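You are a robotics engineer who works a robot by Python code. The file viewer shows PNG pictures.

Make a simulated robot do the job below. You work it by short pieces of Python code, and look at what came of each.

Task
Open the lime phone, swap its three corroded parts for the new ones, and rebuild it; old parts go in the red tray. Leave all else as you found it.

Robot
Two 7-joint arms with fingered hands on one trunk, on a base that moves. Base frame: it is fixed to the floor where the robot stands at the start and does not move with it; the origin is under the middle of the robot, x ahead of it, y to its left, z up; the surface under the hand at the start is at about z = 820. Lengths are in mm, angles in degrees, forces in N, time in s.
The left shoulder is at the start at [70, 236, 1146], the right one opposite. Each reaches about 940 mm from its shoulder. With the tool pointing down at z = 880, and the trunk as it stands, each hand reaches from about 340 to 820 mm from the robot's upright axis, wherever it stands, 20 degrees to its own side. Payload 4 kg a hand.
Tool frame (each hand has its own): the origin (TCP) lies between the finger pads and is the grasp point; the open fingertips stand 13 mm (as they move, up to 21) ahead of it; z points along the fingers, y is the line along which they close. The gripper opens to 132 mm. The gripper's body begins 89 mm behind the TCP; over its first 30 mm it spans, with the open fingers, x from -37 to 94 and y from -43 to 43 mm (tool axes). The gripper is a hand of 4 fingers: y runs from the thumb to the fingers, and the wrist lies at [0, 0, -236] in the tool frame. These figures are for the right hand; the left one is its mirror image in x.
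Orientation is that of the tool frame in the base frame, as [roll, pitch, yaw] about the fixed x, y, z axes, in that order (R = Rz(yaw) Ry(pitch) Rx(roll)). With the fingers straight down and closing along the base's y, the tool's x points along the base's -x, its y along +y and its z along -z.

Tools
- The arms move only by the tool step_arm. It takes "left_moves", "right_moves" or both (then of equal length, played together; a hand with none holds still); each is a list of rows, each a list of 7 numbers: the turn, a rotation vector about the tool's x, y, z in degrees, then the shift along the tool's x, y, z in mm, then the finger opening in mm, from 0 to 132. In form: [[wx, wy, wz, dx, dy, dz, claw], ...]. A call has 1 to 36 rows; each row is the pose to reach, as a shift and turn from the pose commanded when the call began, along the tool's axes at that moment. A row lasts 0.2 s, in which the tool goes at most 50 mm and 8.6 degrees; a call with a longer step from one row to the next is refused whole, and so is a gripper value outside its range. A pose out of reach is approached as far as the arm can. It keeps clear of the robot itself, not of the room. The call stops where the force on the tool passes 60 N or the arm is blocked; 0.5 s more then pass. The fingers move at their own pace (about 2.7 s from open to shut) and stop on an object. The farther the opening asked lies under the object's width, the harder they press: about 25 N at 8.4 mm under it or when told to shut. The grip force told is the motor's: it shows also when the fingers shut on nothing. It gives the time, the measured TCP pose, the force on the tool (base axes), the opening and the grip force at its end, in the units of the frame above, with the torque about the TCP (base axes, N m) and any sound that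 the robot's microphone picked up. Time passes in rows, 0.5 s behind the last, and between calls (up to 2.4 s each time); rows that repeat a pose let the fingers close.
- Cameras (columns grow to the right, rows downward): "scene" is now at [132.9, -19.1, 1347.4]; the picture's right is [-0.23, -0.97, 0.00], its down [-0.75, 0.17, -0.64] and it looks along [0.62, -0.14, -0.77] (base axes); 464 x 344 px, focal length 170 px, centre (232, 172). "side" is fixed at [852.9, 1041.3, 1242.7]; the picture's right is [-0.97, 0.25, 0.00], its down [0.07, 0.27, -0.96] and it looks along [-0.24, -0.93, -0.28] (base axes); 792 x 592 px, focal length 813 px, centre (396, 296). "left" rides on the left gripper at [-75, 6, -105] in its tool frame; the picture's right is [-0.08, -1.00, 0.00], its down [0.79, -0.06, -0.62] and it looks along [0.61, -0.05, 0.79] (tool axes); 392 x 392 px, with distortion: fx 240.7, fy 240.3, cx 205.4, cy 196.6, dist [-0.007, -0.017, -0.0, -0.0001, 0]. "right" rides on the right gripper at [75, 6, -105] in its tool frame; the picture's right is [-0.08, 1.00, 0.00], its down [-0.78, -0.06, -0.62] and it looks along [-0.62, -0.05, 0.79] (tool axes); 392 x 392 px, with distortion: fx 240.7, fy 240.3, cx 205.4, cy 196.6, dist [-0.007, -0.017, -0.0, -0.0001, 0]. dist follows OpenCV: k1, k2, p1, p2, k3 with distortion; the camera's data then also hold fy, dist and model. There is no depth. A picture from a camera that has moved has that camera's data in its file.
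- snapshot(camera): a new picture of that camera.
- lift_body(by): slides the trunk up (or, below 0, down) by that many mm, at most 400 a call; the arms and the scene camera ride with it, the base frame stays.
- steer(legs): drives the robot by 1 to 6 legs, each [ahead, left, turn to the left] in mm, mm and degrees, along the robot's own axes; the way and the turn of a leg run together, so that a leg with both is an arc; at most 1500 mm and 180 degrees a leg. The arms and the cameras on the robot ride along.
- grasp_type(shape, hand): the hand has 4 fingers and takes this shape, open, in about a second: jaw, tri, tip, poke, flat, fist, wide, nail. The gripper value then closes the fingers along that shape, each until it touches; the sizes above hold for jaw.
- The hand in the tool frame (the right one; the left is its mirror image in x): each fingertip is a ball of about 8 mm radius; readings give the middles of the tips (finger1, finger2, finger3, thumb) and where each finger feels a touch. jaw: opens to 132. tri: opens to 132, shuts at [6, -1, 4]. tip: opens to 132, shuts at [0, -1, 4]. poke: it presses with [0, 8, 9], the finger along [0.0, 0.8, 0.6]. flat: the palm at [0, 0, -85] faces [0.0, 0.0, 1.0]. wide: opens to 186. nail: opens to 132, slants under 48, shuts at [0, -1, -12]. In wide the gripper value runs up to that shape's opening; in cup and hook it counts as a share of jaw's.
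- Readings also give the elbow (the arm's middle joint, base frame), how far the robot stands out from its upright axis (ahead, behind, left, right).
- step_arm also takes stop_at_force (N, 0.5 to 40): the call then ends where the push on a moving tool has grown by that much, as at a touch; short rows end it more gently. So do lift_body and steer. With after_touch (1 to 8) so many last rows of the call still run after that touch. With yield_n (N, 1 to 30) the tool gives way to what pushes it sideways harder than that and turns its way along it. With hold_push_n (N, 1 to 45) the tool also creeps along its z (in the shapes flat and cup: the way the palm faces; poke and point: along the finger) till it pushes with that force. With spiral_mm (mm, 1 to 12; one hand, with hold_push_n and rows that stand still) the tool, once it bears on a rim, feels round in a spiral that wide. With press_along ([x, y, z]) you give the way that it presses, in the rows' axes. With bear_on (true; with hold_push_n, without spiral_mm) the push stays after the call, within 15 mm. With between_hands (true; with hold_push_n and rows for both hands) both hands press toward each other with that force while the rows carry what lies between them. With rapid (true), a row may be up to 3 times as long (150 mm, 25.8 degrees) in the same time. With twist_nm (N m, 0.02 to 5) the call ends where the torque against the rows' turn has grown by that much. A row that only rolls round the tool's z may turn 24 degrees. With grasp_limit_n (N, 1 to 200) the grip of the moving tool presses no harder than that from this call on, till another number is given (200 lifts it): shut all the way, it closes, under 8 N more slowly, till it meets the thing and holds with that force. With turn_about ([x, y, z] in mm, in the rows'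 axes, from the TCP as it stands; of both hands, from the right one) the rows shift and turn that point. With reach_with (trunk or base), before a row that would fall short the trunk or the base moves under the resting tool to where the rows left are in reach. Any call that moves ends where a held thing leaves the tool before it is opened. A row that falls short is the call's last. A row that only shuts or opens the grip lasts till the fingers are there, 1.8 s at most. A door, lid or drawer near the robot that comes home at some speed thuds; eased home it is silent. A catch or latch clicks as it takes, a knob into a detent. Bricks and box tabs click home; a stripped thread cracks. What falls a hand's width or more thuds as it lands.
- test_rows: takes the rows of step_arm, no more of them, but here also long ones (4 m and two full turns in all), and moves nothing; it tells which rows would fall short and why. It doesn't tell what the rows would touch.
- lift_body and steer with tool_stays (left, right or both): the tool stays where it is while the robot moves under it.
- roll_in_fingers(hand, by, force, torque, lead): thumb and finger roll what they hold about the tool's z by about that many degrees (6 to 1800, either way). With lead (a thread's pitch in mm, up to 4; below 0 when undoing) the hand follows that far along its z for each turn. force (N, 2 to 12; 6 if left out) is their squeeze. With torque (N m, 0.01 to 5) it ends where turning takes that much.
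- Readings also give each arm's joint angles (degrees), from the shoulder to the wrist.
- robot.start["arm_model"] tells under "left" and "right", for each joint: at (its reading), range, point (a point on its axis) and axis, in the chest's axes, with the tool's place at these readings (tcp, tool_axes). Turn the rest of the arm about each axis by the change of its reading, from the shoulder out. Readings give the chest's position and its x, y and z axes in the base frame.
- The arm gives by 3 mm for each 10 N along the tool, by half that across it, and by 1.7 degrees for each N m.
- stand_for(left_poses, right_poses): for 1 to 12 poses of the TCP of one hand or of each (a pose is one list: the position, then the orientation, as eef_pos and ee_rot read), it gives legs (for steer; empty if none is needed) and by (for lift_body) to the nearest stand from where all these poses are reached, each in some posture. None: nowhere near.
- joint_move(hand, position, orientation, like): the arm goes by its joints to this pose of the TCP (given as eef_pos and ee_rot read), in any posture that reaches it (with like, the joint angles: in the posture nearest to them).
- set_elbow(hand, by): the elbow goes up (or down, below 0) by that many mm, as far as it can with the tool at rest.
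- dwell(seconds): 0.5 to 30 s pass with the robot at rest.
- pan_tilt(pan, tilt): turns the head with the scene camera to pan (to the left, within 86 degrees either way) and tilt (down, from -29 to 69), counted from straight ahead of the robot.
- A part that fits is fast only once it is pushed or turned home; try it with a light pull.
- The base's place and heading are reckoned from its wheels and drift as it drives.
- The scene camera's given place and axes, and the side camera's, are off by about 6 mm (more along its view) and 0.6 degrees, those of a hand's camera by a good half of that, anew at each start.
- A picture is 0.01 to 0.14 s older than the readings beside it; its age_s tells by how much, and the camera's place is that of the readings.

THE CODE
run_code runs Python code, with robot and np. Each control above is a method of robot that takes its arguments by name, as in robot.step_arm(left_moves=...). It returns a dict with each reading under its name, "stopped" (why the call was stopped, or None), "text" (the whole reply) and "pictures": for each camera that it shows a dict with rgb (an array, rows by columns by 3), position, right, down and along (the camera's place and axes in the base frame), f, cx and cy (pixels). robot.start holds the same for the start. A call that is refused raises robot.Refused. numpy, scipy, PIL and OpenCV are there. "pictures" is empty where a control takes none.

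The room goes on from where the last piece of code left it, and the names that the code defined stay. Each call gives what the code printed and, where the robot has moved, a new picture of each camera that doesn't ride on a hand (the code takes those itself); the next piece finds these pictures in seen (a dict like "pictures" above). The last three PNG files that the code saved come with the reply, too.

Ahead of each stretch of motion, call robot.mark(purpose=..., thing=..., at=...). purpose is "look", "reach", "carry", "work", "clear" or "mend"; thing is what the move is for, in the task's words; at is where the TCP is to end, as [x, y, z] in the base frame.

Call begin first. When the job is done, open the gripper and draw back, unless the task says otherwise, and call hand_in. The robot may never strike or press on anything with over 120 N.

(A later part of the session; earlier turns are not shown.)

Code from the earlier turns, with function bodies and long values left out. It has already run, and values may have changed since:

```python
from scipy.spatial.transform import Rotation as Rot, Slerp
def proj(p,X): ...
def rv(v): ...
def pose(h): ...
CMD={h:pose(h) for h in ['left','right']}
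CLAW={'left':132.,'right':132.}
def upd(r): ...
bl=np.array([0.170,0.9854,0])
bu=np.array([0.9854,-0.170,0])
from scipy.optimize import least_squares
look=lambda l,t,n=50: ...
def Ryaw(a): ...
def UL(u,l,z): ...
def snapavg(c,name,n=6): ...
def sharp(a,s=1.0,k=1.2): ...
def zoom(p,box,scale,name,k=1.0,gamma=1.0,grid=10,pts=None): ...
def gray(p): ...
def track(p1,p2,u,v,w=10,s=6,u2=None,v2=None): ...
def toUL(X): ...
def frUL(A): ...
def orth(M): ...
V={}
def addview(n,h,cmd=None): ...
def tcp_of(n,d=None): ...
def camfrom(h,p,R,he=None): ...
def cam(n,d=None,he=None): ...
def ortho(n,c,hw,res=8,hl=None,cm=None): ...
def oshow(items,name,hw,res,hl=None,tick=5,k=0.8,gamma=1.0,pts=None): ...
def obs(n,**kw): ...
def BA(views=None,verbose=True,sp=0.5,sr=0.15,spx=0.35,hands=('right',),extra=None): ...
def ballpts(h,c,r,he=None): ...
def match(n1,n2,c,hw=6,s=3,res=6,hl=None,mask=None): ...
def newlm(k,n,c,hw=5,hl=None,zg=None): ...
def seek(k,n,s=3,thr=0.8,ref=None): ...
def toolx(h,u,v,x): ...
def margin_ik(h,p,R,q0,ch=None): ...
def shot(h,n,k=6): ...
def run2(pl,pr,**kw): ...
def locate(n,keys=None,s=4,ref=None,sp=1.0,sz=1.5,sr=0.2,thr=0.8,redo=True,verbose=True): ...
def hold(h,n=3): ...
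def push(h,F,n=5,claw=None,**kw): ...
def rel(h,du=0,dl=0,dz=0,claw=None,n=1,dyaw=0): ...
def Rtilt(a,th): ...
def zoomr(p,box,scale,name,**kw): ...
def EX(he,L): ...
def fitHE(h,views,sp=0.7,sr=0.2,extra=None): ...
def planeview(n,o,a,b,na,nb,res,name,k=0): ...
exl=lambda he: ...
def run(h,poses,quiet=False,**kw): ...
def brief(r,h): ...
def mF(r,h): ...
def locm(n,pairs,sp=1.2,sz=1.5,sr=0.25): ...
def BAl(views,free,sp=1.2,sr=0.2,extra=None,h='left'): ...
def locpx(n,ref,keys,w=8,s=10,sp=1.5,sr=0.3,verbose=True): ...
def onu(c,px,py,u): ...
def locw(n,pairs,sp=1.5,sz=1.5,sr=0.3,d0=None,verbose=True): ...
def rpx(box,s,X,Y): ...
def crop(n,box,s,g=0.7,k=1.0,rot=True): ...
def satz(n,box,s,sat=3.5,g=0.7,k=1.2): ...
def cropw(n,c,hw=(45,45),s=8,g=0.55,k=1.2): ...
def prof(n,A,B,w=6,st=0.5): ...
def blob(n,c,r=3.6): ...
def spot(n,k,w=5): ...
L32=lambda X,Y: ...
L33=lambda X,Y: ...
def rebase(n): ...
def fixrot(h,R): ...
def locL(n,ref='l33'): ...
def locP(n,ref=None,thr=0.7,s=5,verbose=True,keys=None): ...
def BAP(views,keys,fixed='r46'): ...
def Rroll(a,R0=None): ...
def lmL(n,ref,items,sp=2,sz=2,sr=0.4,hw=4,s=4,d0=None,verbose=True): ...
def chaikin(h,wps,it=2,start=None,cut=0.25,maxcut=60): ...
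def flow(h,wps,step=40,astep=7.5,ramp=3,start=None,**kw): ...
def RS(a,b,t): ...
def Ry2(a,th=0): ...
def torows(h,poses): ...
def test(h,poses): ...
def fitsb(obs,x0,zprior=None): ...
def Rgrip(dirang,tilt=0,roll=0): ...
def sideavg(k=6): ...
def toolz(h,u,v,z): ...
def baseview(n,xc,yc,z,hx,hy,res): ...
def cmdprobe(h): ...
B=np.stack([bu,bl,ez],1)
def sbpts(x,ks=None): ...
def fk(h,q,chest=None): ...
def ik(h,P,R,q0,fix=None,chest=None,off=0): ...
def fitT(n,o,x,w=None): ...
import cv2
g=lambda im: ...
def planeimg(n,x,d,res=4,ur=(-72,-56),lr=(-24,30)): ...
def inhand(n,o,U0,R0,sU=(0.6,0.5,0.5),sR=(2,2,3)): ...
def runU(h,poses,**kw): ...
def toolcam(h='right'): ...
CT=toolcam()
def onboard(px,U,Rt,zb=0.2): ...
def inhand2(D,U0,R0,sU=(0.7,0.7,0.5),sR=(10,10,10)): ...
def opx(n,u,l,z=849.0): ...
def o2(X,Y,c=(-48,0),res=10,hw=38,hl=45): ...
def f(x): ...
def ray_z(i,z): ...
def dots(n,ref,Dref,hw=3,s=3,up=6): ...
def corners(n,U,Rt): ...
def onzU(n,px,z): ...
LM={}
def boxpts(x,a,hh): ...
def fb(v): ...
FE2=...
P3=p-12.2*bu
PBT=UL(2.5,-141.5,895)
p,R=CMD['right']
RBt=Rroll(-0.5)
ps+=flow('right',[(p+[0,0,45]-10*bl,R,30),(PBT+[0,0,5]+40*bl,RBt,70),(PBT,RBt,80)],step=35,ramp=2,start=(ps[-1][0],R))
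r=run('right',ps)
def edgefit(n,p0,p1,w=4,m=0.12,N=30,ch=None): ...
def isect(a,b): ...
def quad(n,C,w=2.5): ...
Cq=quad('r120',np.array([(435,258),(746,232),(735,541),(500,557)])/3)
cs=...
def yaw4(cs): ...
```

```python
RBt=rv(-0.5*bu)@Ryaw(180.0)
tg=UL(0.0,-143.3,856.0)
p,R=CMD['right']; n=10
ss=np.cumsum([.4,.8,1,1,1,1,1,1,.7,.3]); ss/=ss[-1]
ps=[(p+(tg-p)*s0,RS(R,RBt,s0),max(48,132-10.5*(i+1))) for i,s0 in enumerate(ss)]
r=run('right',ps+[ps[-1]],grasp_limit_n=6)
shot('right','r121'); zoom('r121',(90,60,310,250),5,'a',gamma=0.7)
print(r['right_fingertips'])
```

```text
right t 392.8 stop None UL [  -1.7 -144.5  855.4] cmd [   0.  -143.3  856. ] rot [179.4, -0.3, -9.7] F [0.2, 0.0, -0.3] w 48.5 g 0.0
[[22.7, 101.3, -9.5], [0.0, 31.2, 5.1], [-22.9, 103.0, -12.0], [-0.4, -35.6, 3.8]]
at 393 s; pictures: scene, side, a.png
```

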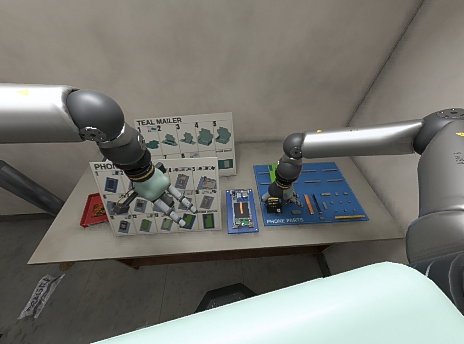

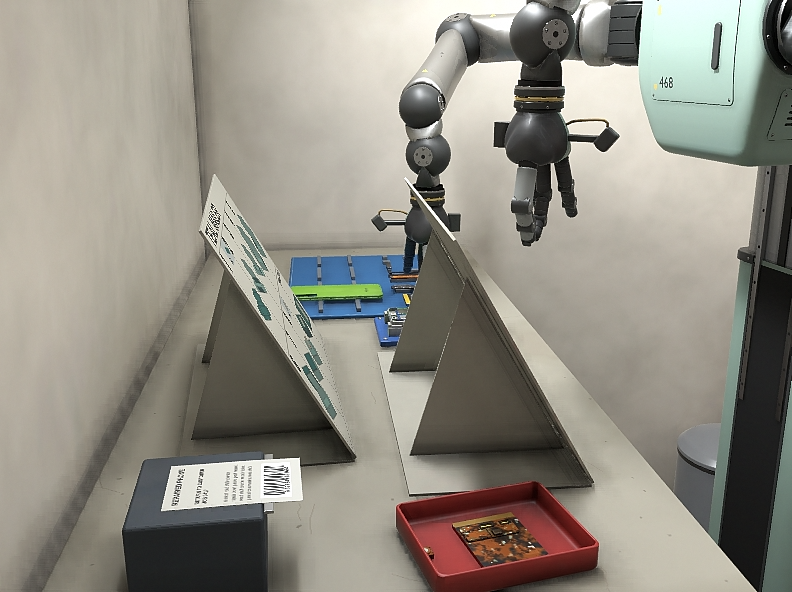

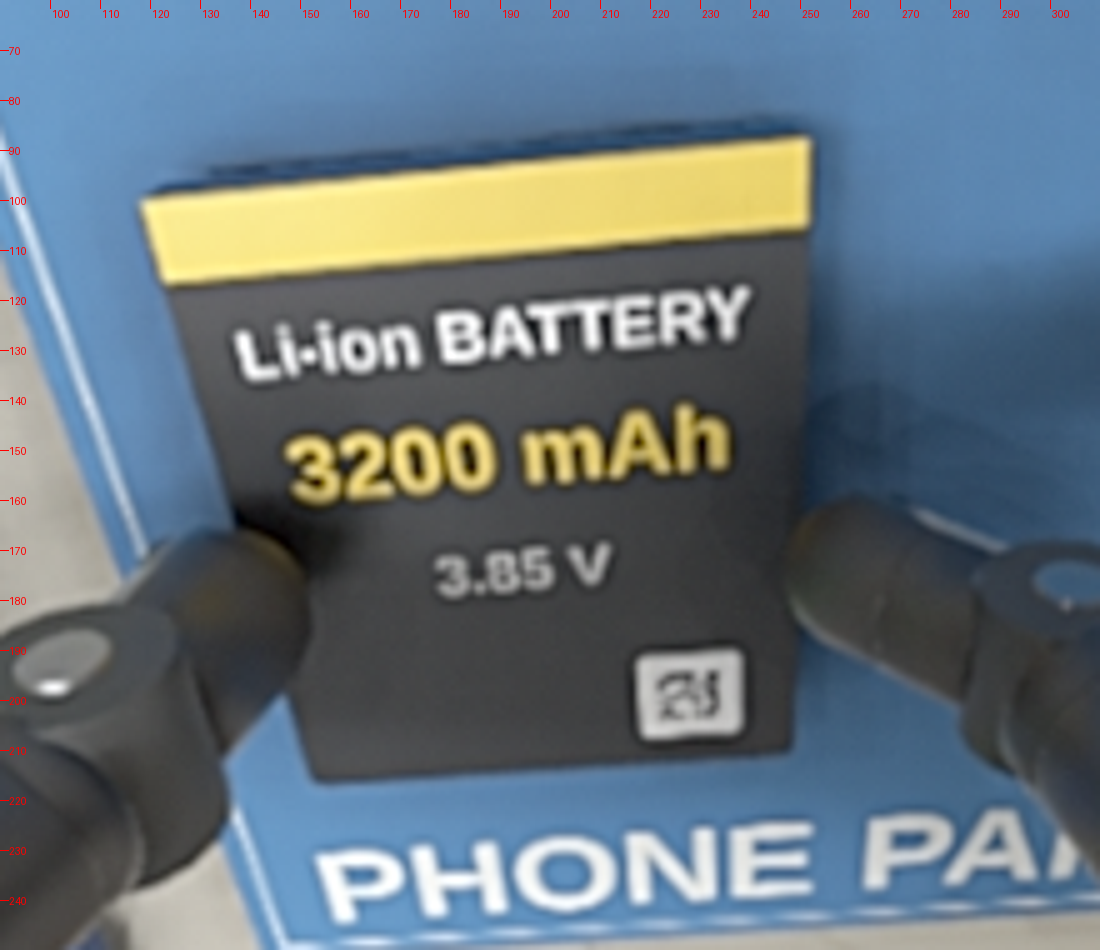

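```python
def zq(box,s,pts): return np.array([(box[0]+a/s,box[1]+b/s) for a,b in pts])
C0=zq((90,60),5,[(140,200),(812,135),(793,752),(314,783)])
def quad2(n,C,segs,w=2.5):
    E=[]
    for i in range(4):
        a,b=C[i],C[(i+1)%4]; P=[]
        for s0,s1 in segs[i]:
            e=edgefit(n,a+(b-a)*s0,a+(b-a)*s1,w,m=0.02,N=14); P+=list(e)
        P=np.array(P); c=P.mean(0); t=np.linalg.svd(P-c)[2][0]; E.append((c,c+t))
    return np.array([isect(E[i-1],E[i]) for i in range(4)])
SEG=[[(.05,.95)],[(.03,.5),(.85,.97)],[(.05,.95)],[(.02,.12),(.55,.97)]]
C121=quad2('r121',C0,SEG); print(C121.round(2))
def fitrect(C,W,L,x0,sR=(2,2,5),free=False):
    def P(x): 
        w,l=(x[6],x[7]) if free else (W,L)
        return x[:3]+(rv(x[3:6])@np.array([[l/2,-w/2,0],[l/2,w/2,0],[-l/2,w/2,0],[-l/2,-w/2,0]]).T).T
    f=lambda x:np.r_[(proj(CT,P(x))-C).ravel()/.25,x[3:6]/sR,([(x[6]-W)/.4,(x[7]-L)/.4] if free else [])]
    s=least_squares(f,np.r_[x0,0,0,0,W,L] if free else np.r_[x0,0,0,0]); print(s.x.round(2),'res',(s.fun[:8]*.25).round(1)); return s.x
xB=fitrect(C121,61.6,73.7,[0,-2,16],sR=(.7,.7,5),free=True)
```

```text
[[117.65  99.87]
 [252.13  87.5 ]
 [249.07 210.98]
 [152.31 217.36]]
[ 2.24 -4.68 15.83  0.32 -0.61 -0.23 61.89 73.46] res [-0.   0.1  0.1 -0.1 -0.2  0.1  0.1 -0.1]
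at 393 s; pictures: none, as the robot has not moved
```

```python
p,R=CMD['right']; b=p+R@np.array([2.0,-2.3,0]); 
rows=[(b-[0,0,z],R,48) for z in (0.8,2.2,3.2,3.2)]+[(b-[0,0,3.2],R,0)]*3
r=run('right',rows,grasp_limit_n=6)
shot('right','r122'); zoom('r122',(90,60,310,250),5,'a',gamma=0.7)
print(r['right_fingertips'])
C122=quad2('r122',C121+[3,6],SEG,w=4); C122=quad2('r122',C122,SEG,w=2); xB=fitrect(C122,61.9,73.5,[0,-2,13],sR=(.7,.7,5))
```

```text
STOPPED; command reset to reading
right t 395.2 stop stopped in row 7 (right hand): the held thing left the tool; the commanded pose is now the measured one UL [   2.8 -142.1  853.4] cmd [   2.8 -142.1  853.4] rot [179.4, -0.3, -9.7] F [0.2, 0.5, 0.9] w 23.2 g 5.5
    left_mean force: [-0.13, -0.07, -0.14] | right_mean force: [0.27, 0.21, 0.22] | stopped in row 7 (right hand): the held thing left the tool; the commanded pose is now the measured one
[[23.3, 89.6, -0.7], [0.0, 12.1, 3.2], [-23.3, 86.3, 0.5], [0.2, -19.1, 2.1]]
[ 0.85 -4.17 13.27  0.16  0.44 -0.55] res [ 0.8  0.7 -0.6  0.3  2.9 -0.6 -3.2 -0.8]
at 395 s; pictures: scene, side, a.png
```

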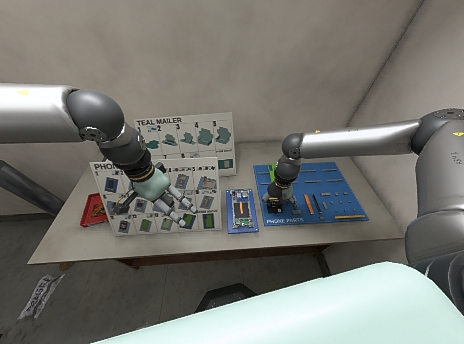

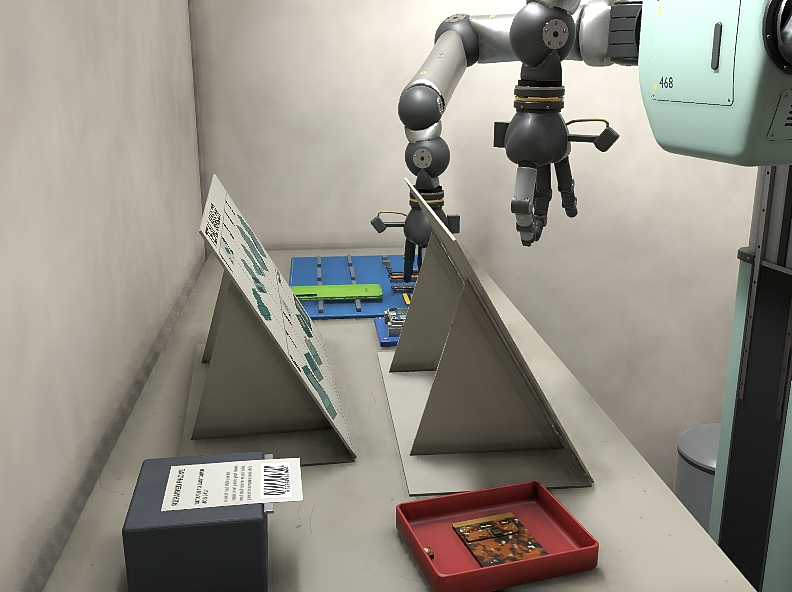

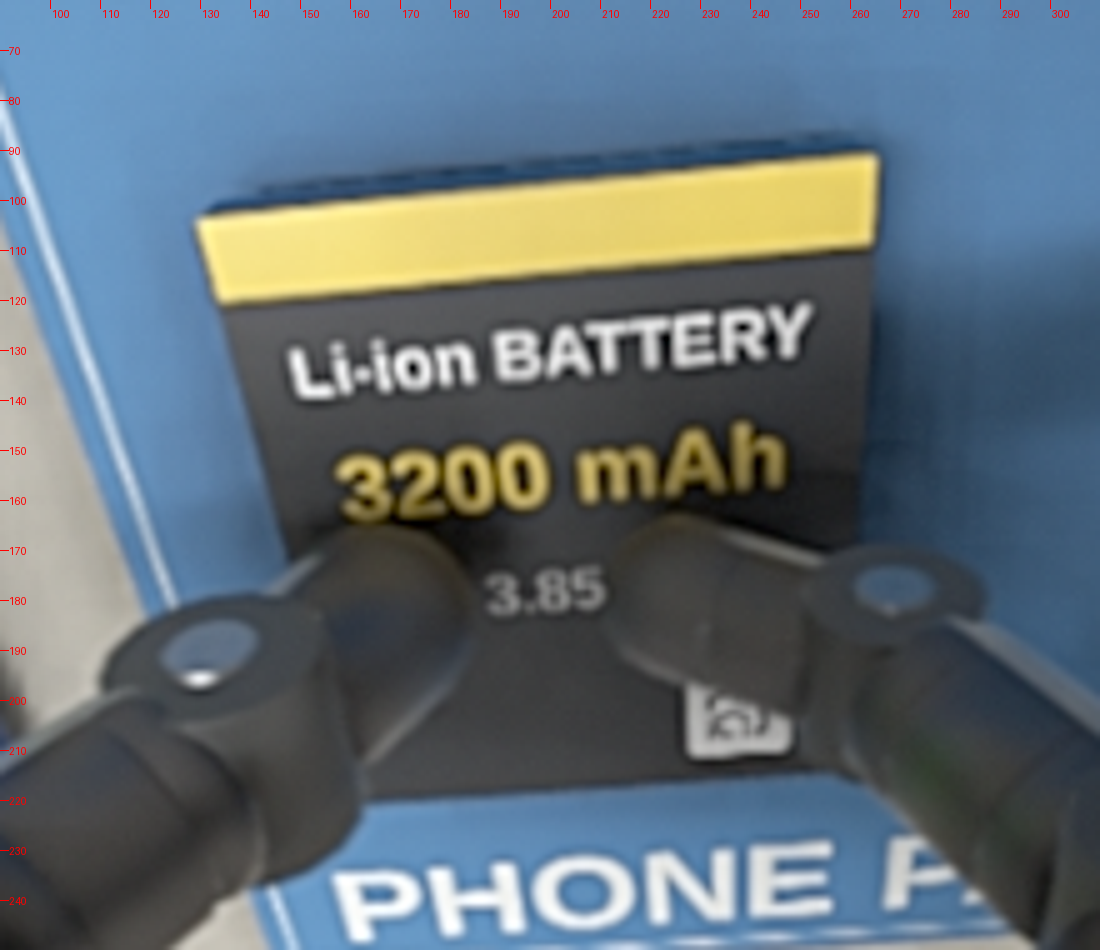

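```python
p_,R_,al=cmdprobe('right'); CMD['right']=(p_,R); V['r122']['cmd']=(p_.copy(),R.copy()); print(toUL(p_))
C0=zq((90,60),5,[(195,218),(880,152),(852,773),(366,803)])
SEG2=[[(.05,.95)],[(.03,.55)],[(.1,.9)],[(.5,.97)]]
C122=quad2('r122',C0,SEG2,w=2); print(C122.round(1)); xB=fitrect(C122,61.9,73.5,[0,-2,13],sR=(.7,.7,5))
for n in ('l60','l61','l62','l63'):
    print(n,toUL(tcp_of(n)[0]).round(1),V[n].get('w_'))
```

```text
[   1.03 -149.03  853.08]
[[129.  103.4]
 [265.5  90.8]
 [259.9 214.2]
 [160.6 221.5]]
[ 0.94  1.12 13.29  0.55 -0.81 -0.45] res [-0.1  0.2  0.3 -0.4 -0.9  0.4  0.7 -0.1]
l60 [-16.6  -2.8 865.3] 42.6
l61 [-16.7  -2.7 868.3] 35.1
l62 [-44.3  -3.3 865.9] 45.9
l63 [-44.4  -3.6 865.9] 42.0
at 396 s; pictures: scene, side
```

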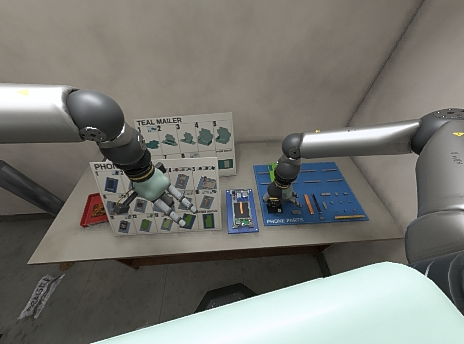

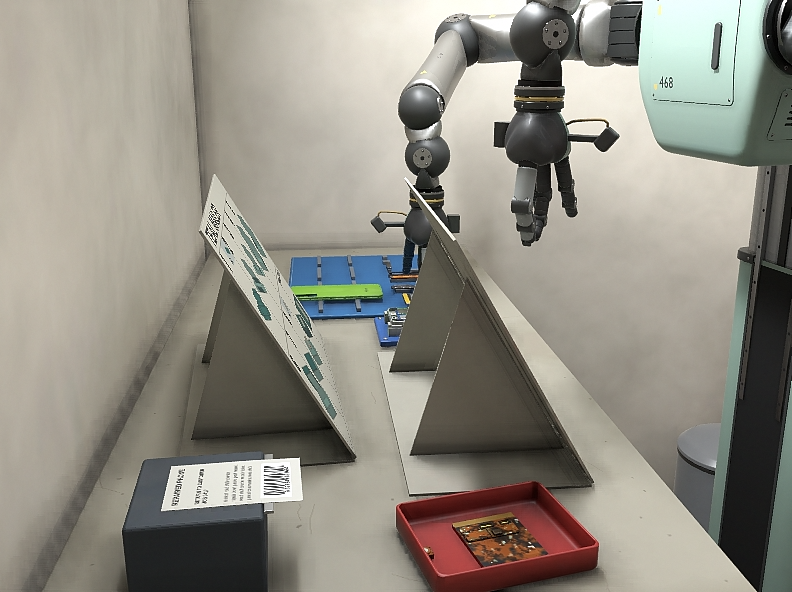

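```python
r=upd(robot.dwell(seconds=0.5)); CLAW['right']=0
print(r['right_fingertips'],r['right_width'],r['right_contact_force'],r.get('right_touch'),toUL(pose('right')[0]))
p_,R_,al=cmdprobe('right'); CMD['right']=(p_,R); print(toUL(p_),al.round(1),np.degrees(Rot.from_matrix(R_@R.T).as_rotvec()))
shot('right','r123'); zoom('r123',(90,60,310,250),5,'a',gamma=0.7)
C123=quad2('r123',C122,SEG2,w=2); print(C123.round(1)); xB=fitrect(C123,61.9,73.5,[0,-2,13],sR=(.7,.7,5))
```

```text
[[23.0, 101.5, -12.2], [-0.2, 6.7, 5.9], [-23.2, 102.3, -12.5], [0.3, -11.1, 4.1]] 0.0 [0.8, 0.4, 3.1] [None, None, None, [-1.8, -9.1, 11.6]] [   1.38 -142.13  854.3 ]
[   1.29 -141.26  853.15] [[ 442.4 -275.3  853.2]
 [ 442.7 -274.   853. ]
 [ 442.7 -274.6  852.7]
 [ 441.7 -275.9  853.3]] [ 0.05 -0.46  0.19]
[[130.2 103. ]
 [266.8  90.1]
 [261.  213.3]
 [161.7 220.3]]
[ 1.14  1.75 13.64  0.29 -0.37 -0.6 ] res [-0.1  0.1  0.3 -0.4 -1.   0.4  0.9  0. ]
at 396 s; pictures: scene, side, a.png
```

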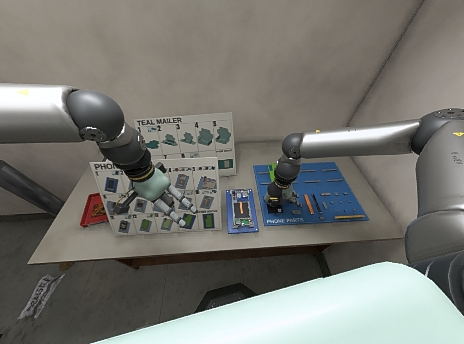

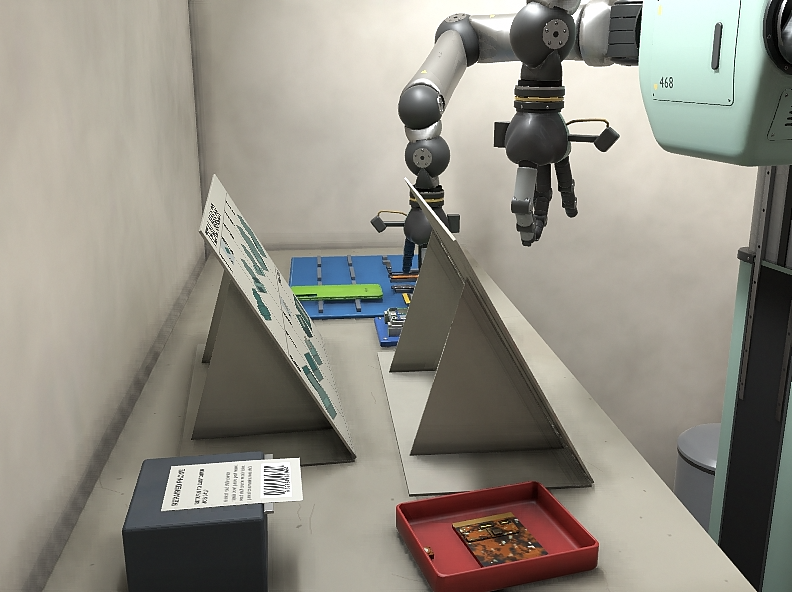

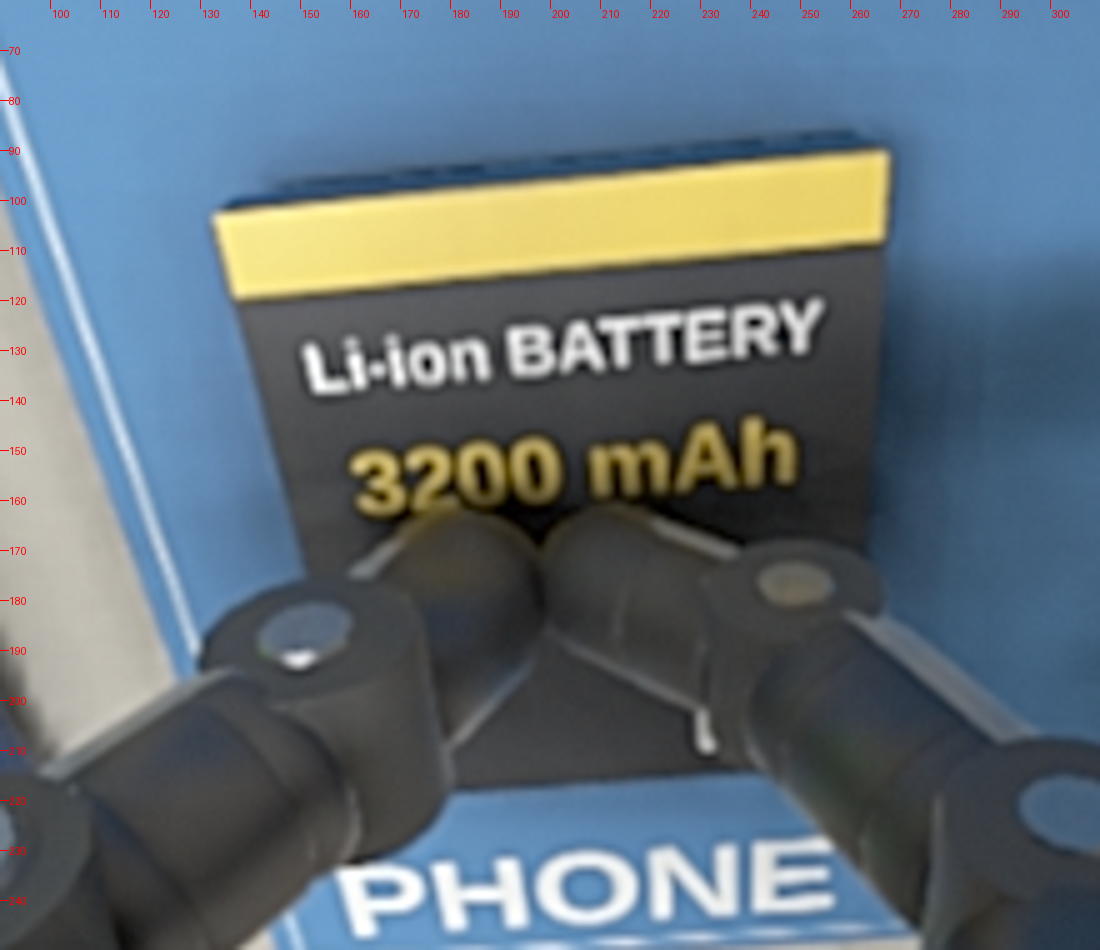

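```python
C123=quad2('r123',zq((90,60),5,[(212,213),(891,149),(862,769),(376,796)]),[[(.05,.95)],[(.03,.55)],[(.2,.75)],[(.5,.97)]],w=1.5); xB=fitrect(C123,61.9,73.5,[0,-2,13],sR=(.7,.7,5))
p,R=CMD['right']; Rn=rv([0,0,0.3])@rv(0.7*bu)@R
b=p+R@np.array([xB[0]-1.0,xB[1]+2.2,0])
robot.mark(purpose='mend',thing='new battery',at=[float(x) for x in b])
rows=[(p+[0,0,3.5],R,4),(p+[0,0,5]+(b-p)*.2,R,14),(p+[0,0,5]+(b-p)*.5,Rn,25),(p+[0,0,5]+(b-p)*.8,Rn,36),(b+[0,0,5],Rn,46.5),(b+[0,0,4.5],Rn,46.5),(b+[0,0,3],Rn,46.5),(b+[0,0,1.5],Rn,46.5),(b+[0,0,0],Rn,46.5),(b-[0,0,0.9],Rn,46.5),(b-[0,0,0.9],Rn,46.5),(b-[0,0,0.9],Rn,46.5)]
r=run('right',rows,grasp_limit_n=7.5)
shot('right','r124'); zoom('r124',(90,60,310,250),5,'a',gamma=0.7)
print(r['right_fingertips'],r['right_moment'])
```

```text
[ 0.89  2.41 14.35 -1.01 -0.75 -0.85] res [-0.1  0.1  0.3 -0.4 -1.1  0.2  0.9  0.2]
right t 399.6 stop None UL [   0.8 -145.5  852.6] cmd [   1.2 -145.9  852.3] rot [179.9, -0.2, -9.2] F [0.8, -0.5, 0.5] w 45.5 g 0.0
    left_mean force: [0.06, -0.32, -0.32] | right_mean force: [-0.14, -0.31, 0.41] | right_touch: [-, [0.0, 28.3, 12.4], -, [0.3, -33.9, 13.2]]
[[23.0, 101.5, -12.2], [-0.2, 31.2, 4.7], [-23.2, 102.3, -12.5], [0.2, -33.1, 4.2]] [0.01, 0.0, 0.01]
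at 400 s; pictures: scene, side, a.png
```

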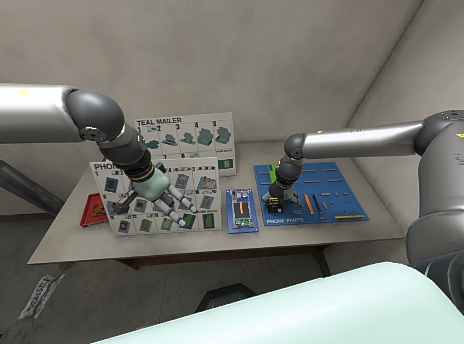

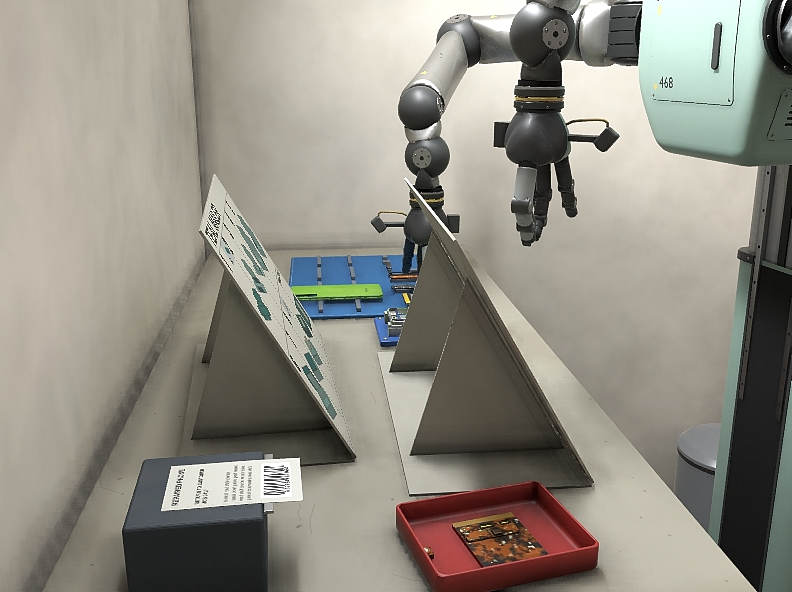

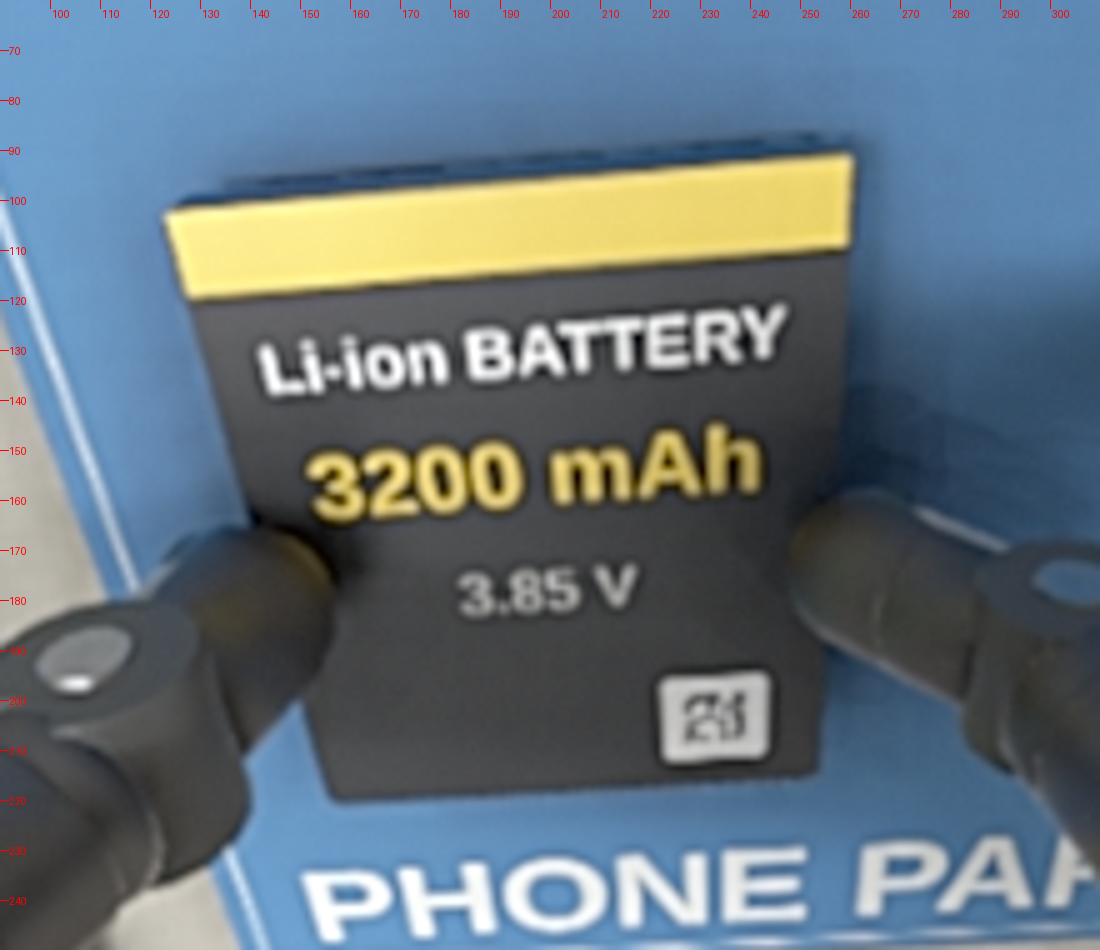

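```python
p,R=CMD['right']; b=p+0.5*bl-[0,0,1.9]
r=run('right',[(p+(b-p)*.6,R,46.5),(b,R,46.5),(b,R,46.5),(b,R,0),(b,R,0)],grasp_limit_n=7)
shot('right','r125'); zoom('r125',(90,60,310,250),5,'a',gamma=0.7)
print(r['right_fingertips'],r['right_moment'])
```

```text
right t 401.0 stop None UL [   0.5 -145.5  852.2] cmd [   1.2 -145.4  850.4] rot [179.9, -0.3, -9.1] F [0.3, -0.7, 3.7] w 39.6 g 6.6
    left_mean force: [-0.04, 0.11, -0.06] | right_mean force: [-0.31, -0.65, 2.56] | right_touch: [-, [-0.3, 30.7, 14.2], -, [-0.2, -31.9, 13.1]]
[[23.3, 101.2, -11.2], [0.2, 30.0, 5.9], [-22.5, 101.7, -10.9], [-0.3, -29.5, 3.9]] [-0.06, -0.01, -0.02]
at 401 s; pictures: scene, side, a.png
```

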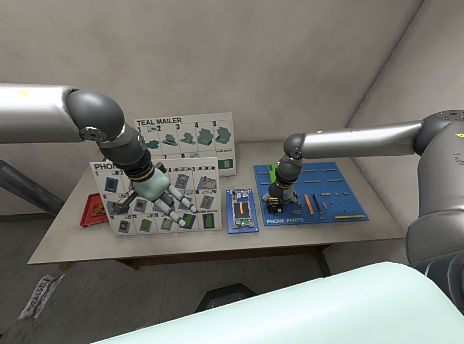

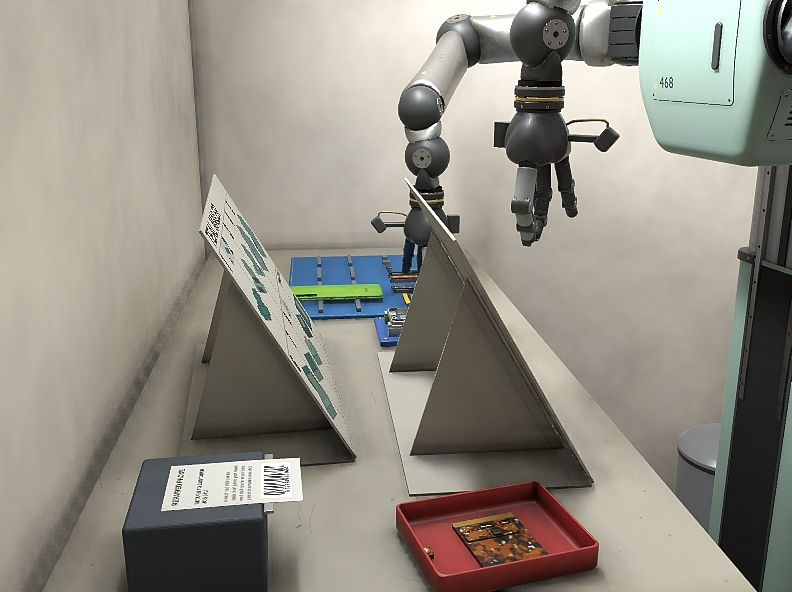

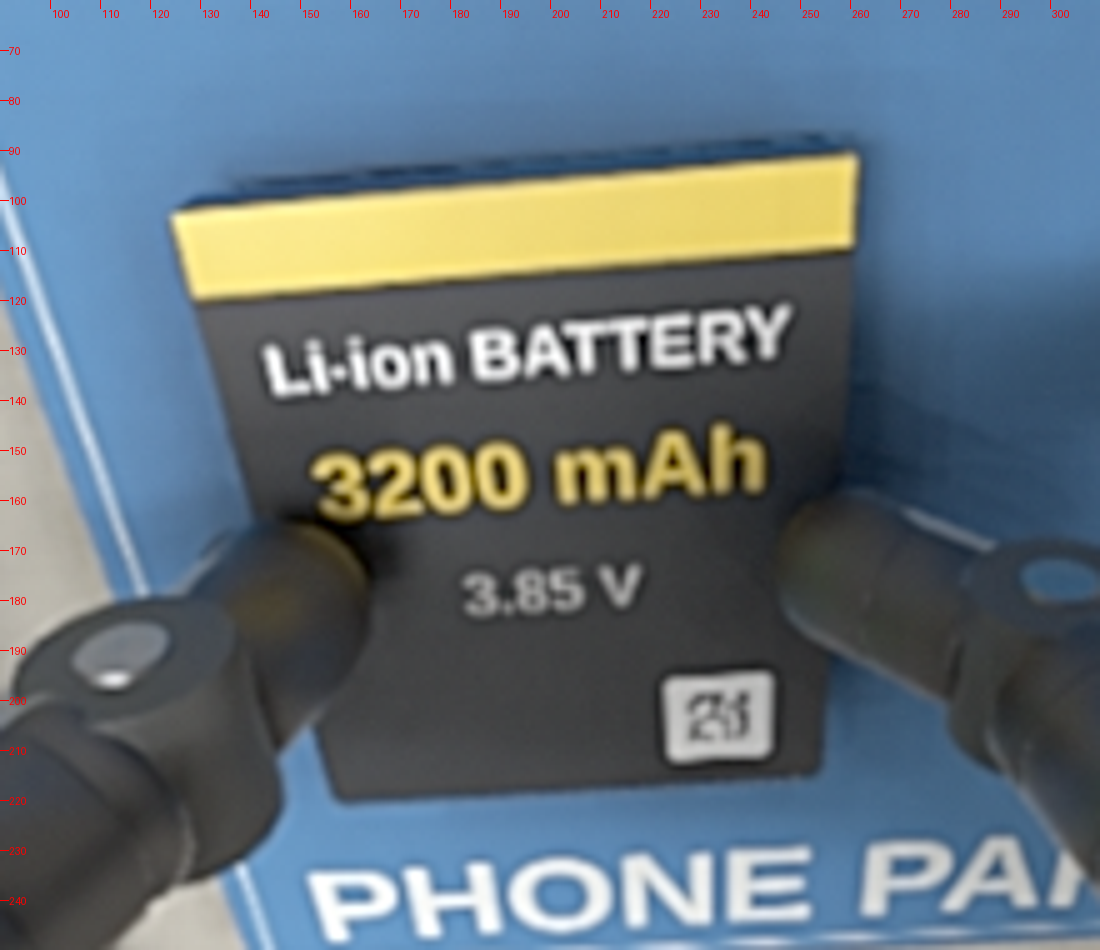

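```python
p,R=CMD['right']; PBS=UL(-17.0,-1.0,865.5)
robot.mark(purpose='carry',thing='new battery',at=[float(x) for x in PBS])
r=run('right',[(p+[0,0,z],R,0) for z in (0.8,2,3.5,5.5,8,8,8)])
shot('right','r126'); zoom('r126',(90,60,310,250),5,'a',gamma=0.7)
print(r['right_fingertips'],r['right_moment'])
```

```text
right t 402.7 stop None UL [   1.7 -144.8  857.4] cmd [   1.2 -145.4  858.4] rot [-180.0, -0.2, -9.2] F [0.1, -0.3, -0.7] w 40.4 g 7.4
    left_mean force: [-0.11, -0.22, -0.25] | right_mean force: [-0.05, 0.02, -0.47] | right_touch: [-, [0.0, 30.5, 13.8], -, [0.0, -31.3, 14.6]]
[[23.1, 85.0, 1.0], [0.2, 30.0, 5.9], [-23.7, 78.2, 4.3], [-0.3, -29.5, 3.9]] [-0.03, 0.05, -0.03]
at 403 s; pictures: scene, side, a.png
```

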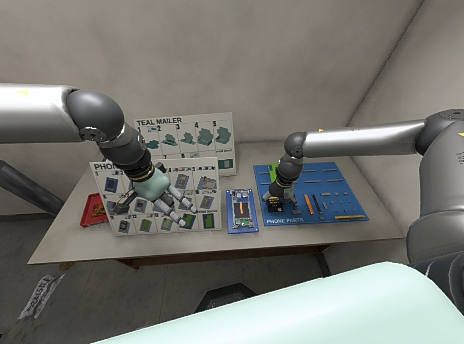

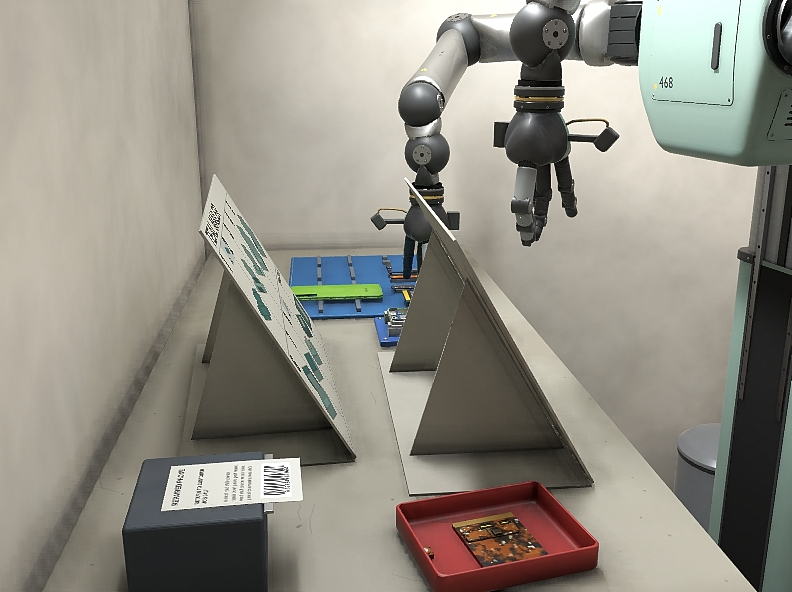

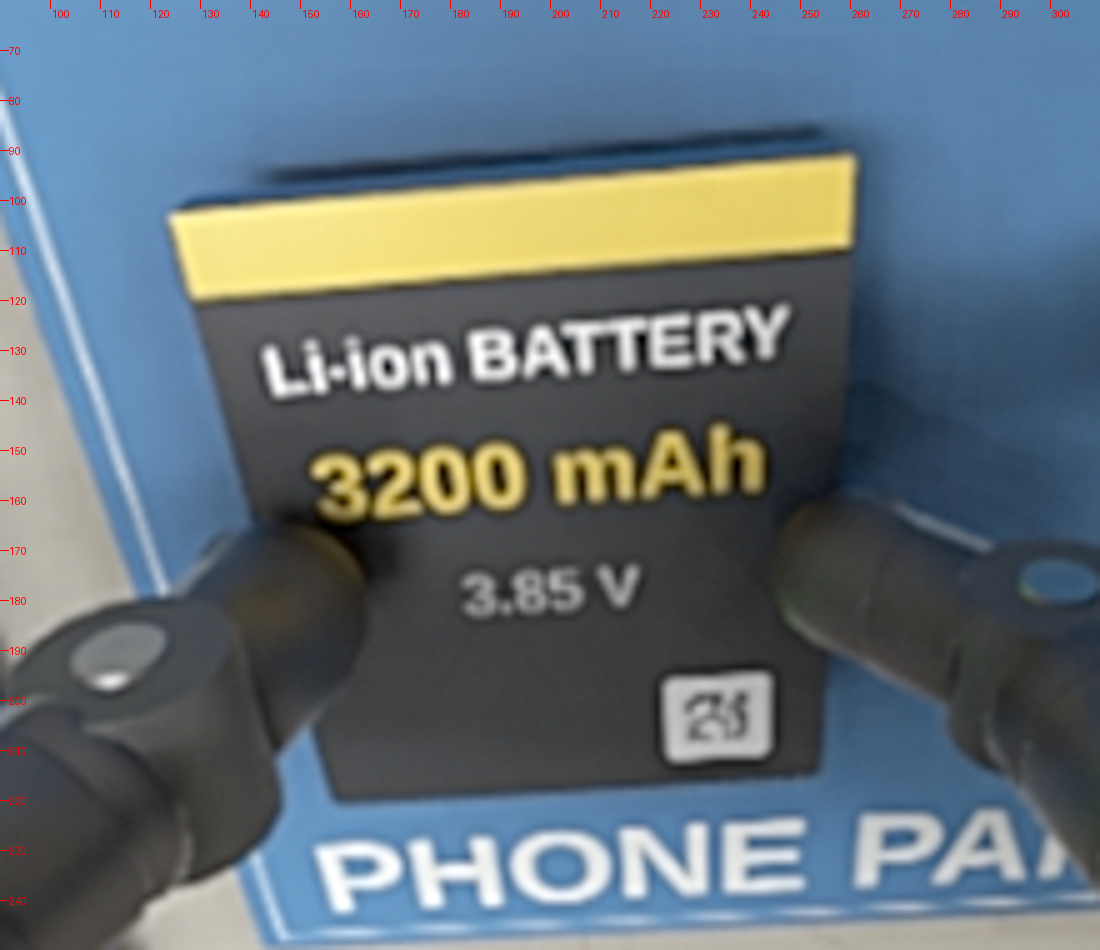

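```python
C126=quad2('r126',zq((90,60),5,[(168,213),(858,154),(822,772),(335,803)]),SEG,w=1.5); xB=fitrect(C126,61.9,73.5,[0,-2,13],sR=(.7,.7,5))
p,R=CMD['right']; Rn=rv([0,0,0.5+xB[5]])@rv([0,0,-0.3])@R; print(B.T@np.degrees(Rot.from_matrix(Rn@Ryaw(180).T).as_rotvec()))
tg=UL(-16.7,-0.5,852.6+7.5)-Rn@xB[:3]; print(toUL(tg))
ps=flow('right',[(p+[0,0,32],R,0),(tg+[0,0,17],Rn,0),(tg,Rn,0)],step=22,ramp=3)
r=run('right',ps)
shot('right','r127',k=10); zoom('r127',(90,50,310,250),5,'a',gamma=0.7)
print(r['right_fingertips'])
```

```text
[ 1.42 -1.34 12.72  0.45 -0.42  0.16] res [-0.   0.1  0.1 -0.1 -0.1  0.1  0.  -0.1]
[0.2  0.   0.66]
[-18.1   -1.91 872.81]
right t 405.4 stop None UL [-19.9  -1.7 872.1] cmd [-18.1  -1.9 872.8] rot [179.9, -0.2, -9.2] F [0.4, 0.1, 0.2] w 40.4 g 7.0
    right_touch: [-, [-0.2, 30.4, 13.4], -, [-0.5, -33.3, 13.4]]
[[23.3, 78.0, 3.0], [0.2, 30.0, 5.9], [-23.2, 77.0, 4.5], [-0.3, -29.5, 3.9]]
at 405 s; pictures: scene, side, a.png
```

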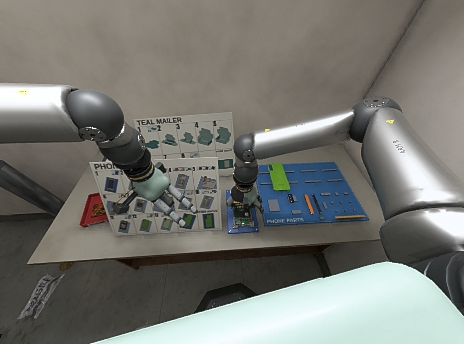

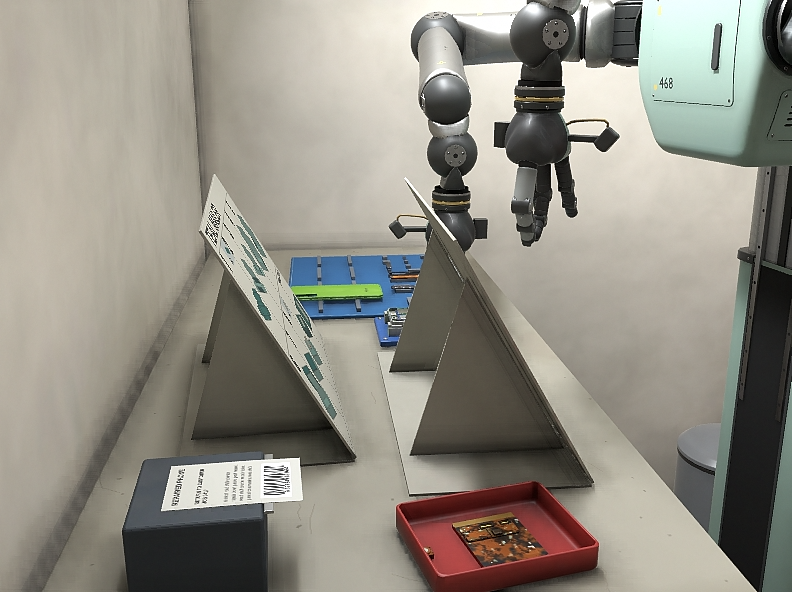

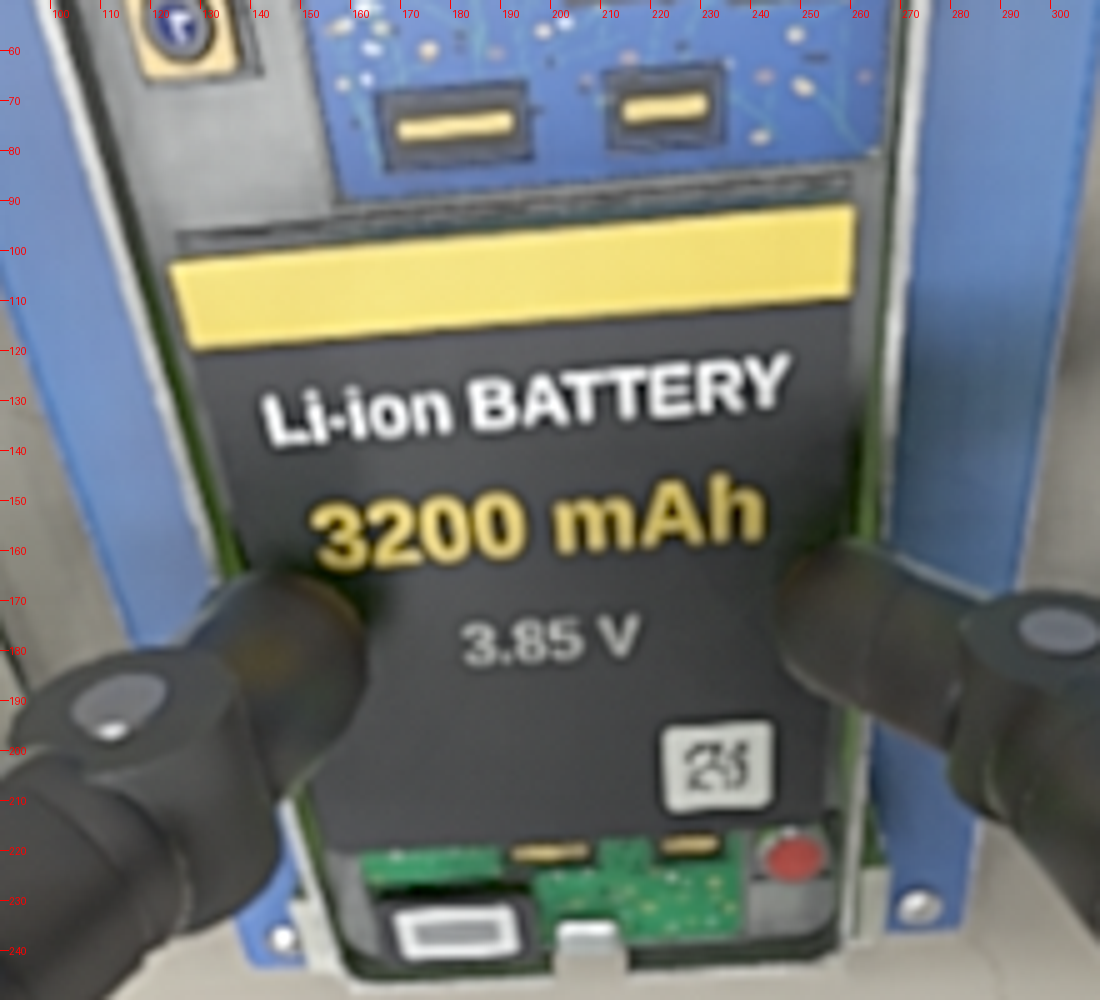

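```python
BL=[LM[k] for k in ('sh2','mb1','gold','chip','mb4')]+[(33,-24,849.9),(30,13,849.9),(44,-5,849.9),(-64.0,-29.8,851.8),(-73,17,853.4),(-95.57,-53.15,831.82),(-96.29,52.08,831.83),(-76.5,-0.8,852.4)]
lmL('r127','r55',BL,sp=2,sz=2,sr=0.4,hw=3.5,d0=np.zeros(6)); print(B.T@V['r127']['d'][3:])
p,R=tcp_of('r127')
cs=[toUL(p+R@(xB[:3]+rv(xB[3:6])@np.array(m))) for m in [[36.75,-30.95,0],[36.75,30.95,0],[-36.75,30.95,0],[-36.75,-30.95,0]]]; print(np.round(cs,2),np.mean(cs,0),yaw4(np.array(cs)))
oshow([('r55',(15,0,852.6))],'a',14,12,hl=42,gamma=0.7)
oshow([('r127',(22,0,849.9))],'b',14,12,hl=42,gamma=0.7)
oshow([('r55',(22,0,849.9))],'c',14,12,hl=42,gamma=0.7)
```

```text
r127 UL [-17.96  -2.22 871.48] cmd [-18.1   -1.91 872.81] drot [-0.04 -0.09  0.22] res [0.  0.1 0.3 0.3 0.1 0.1 0.8 0.9 0.5]
[-0.02 -0.09  0.22]
[[ 19.82  30.59 858.9 ]
 [ 20.59 -31.3  858.21]
 [-52.9  -32.22 858.64]
 [-53.67  29.67 859.33]] [-16.54  -0.82 858.77] [0.71 0.71 0.71 0.71]
at 405 s; pictures: a.png, b.png, c.png
```

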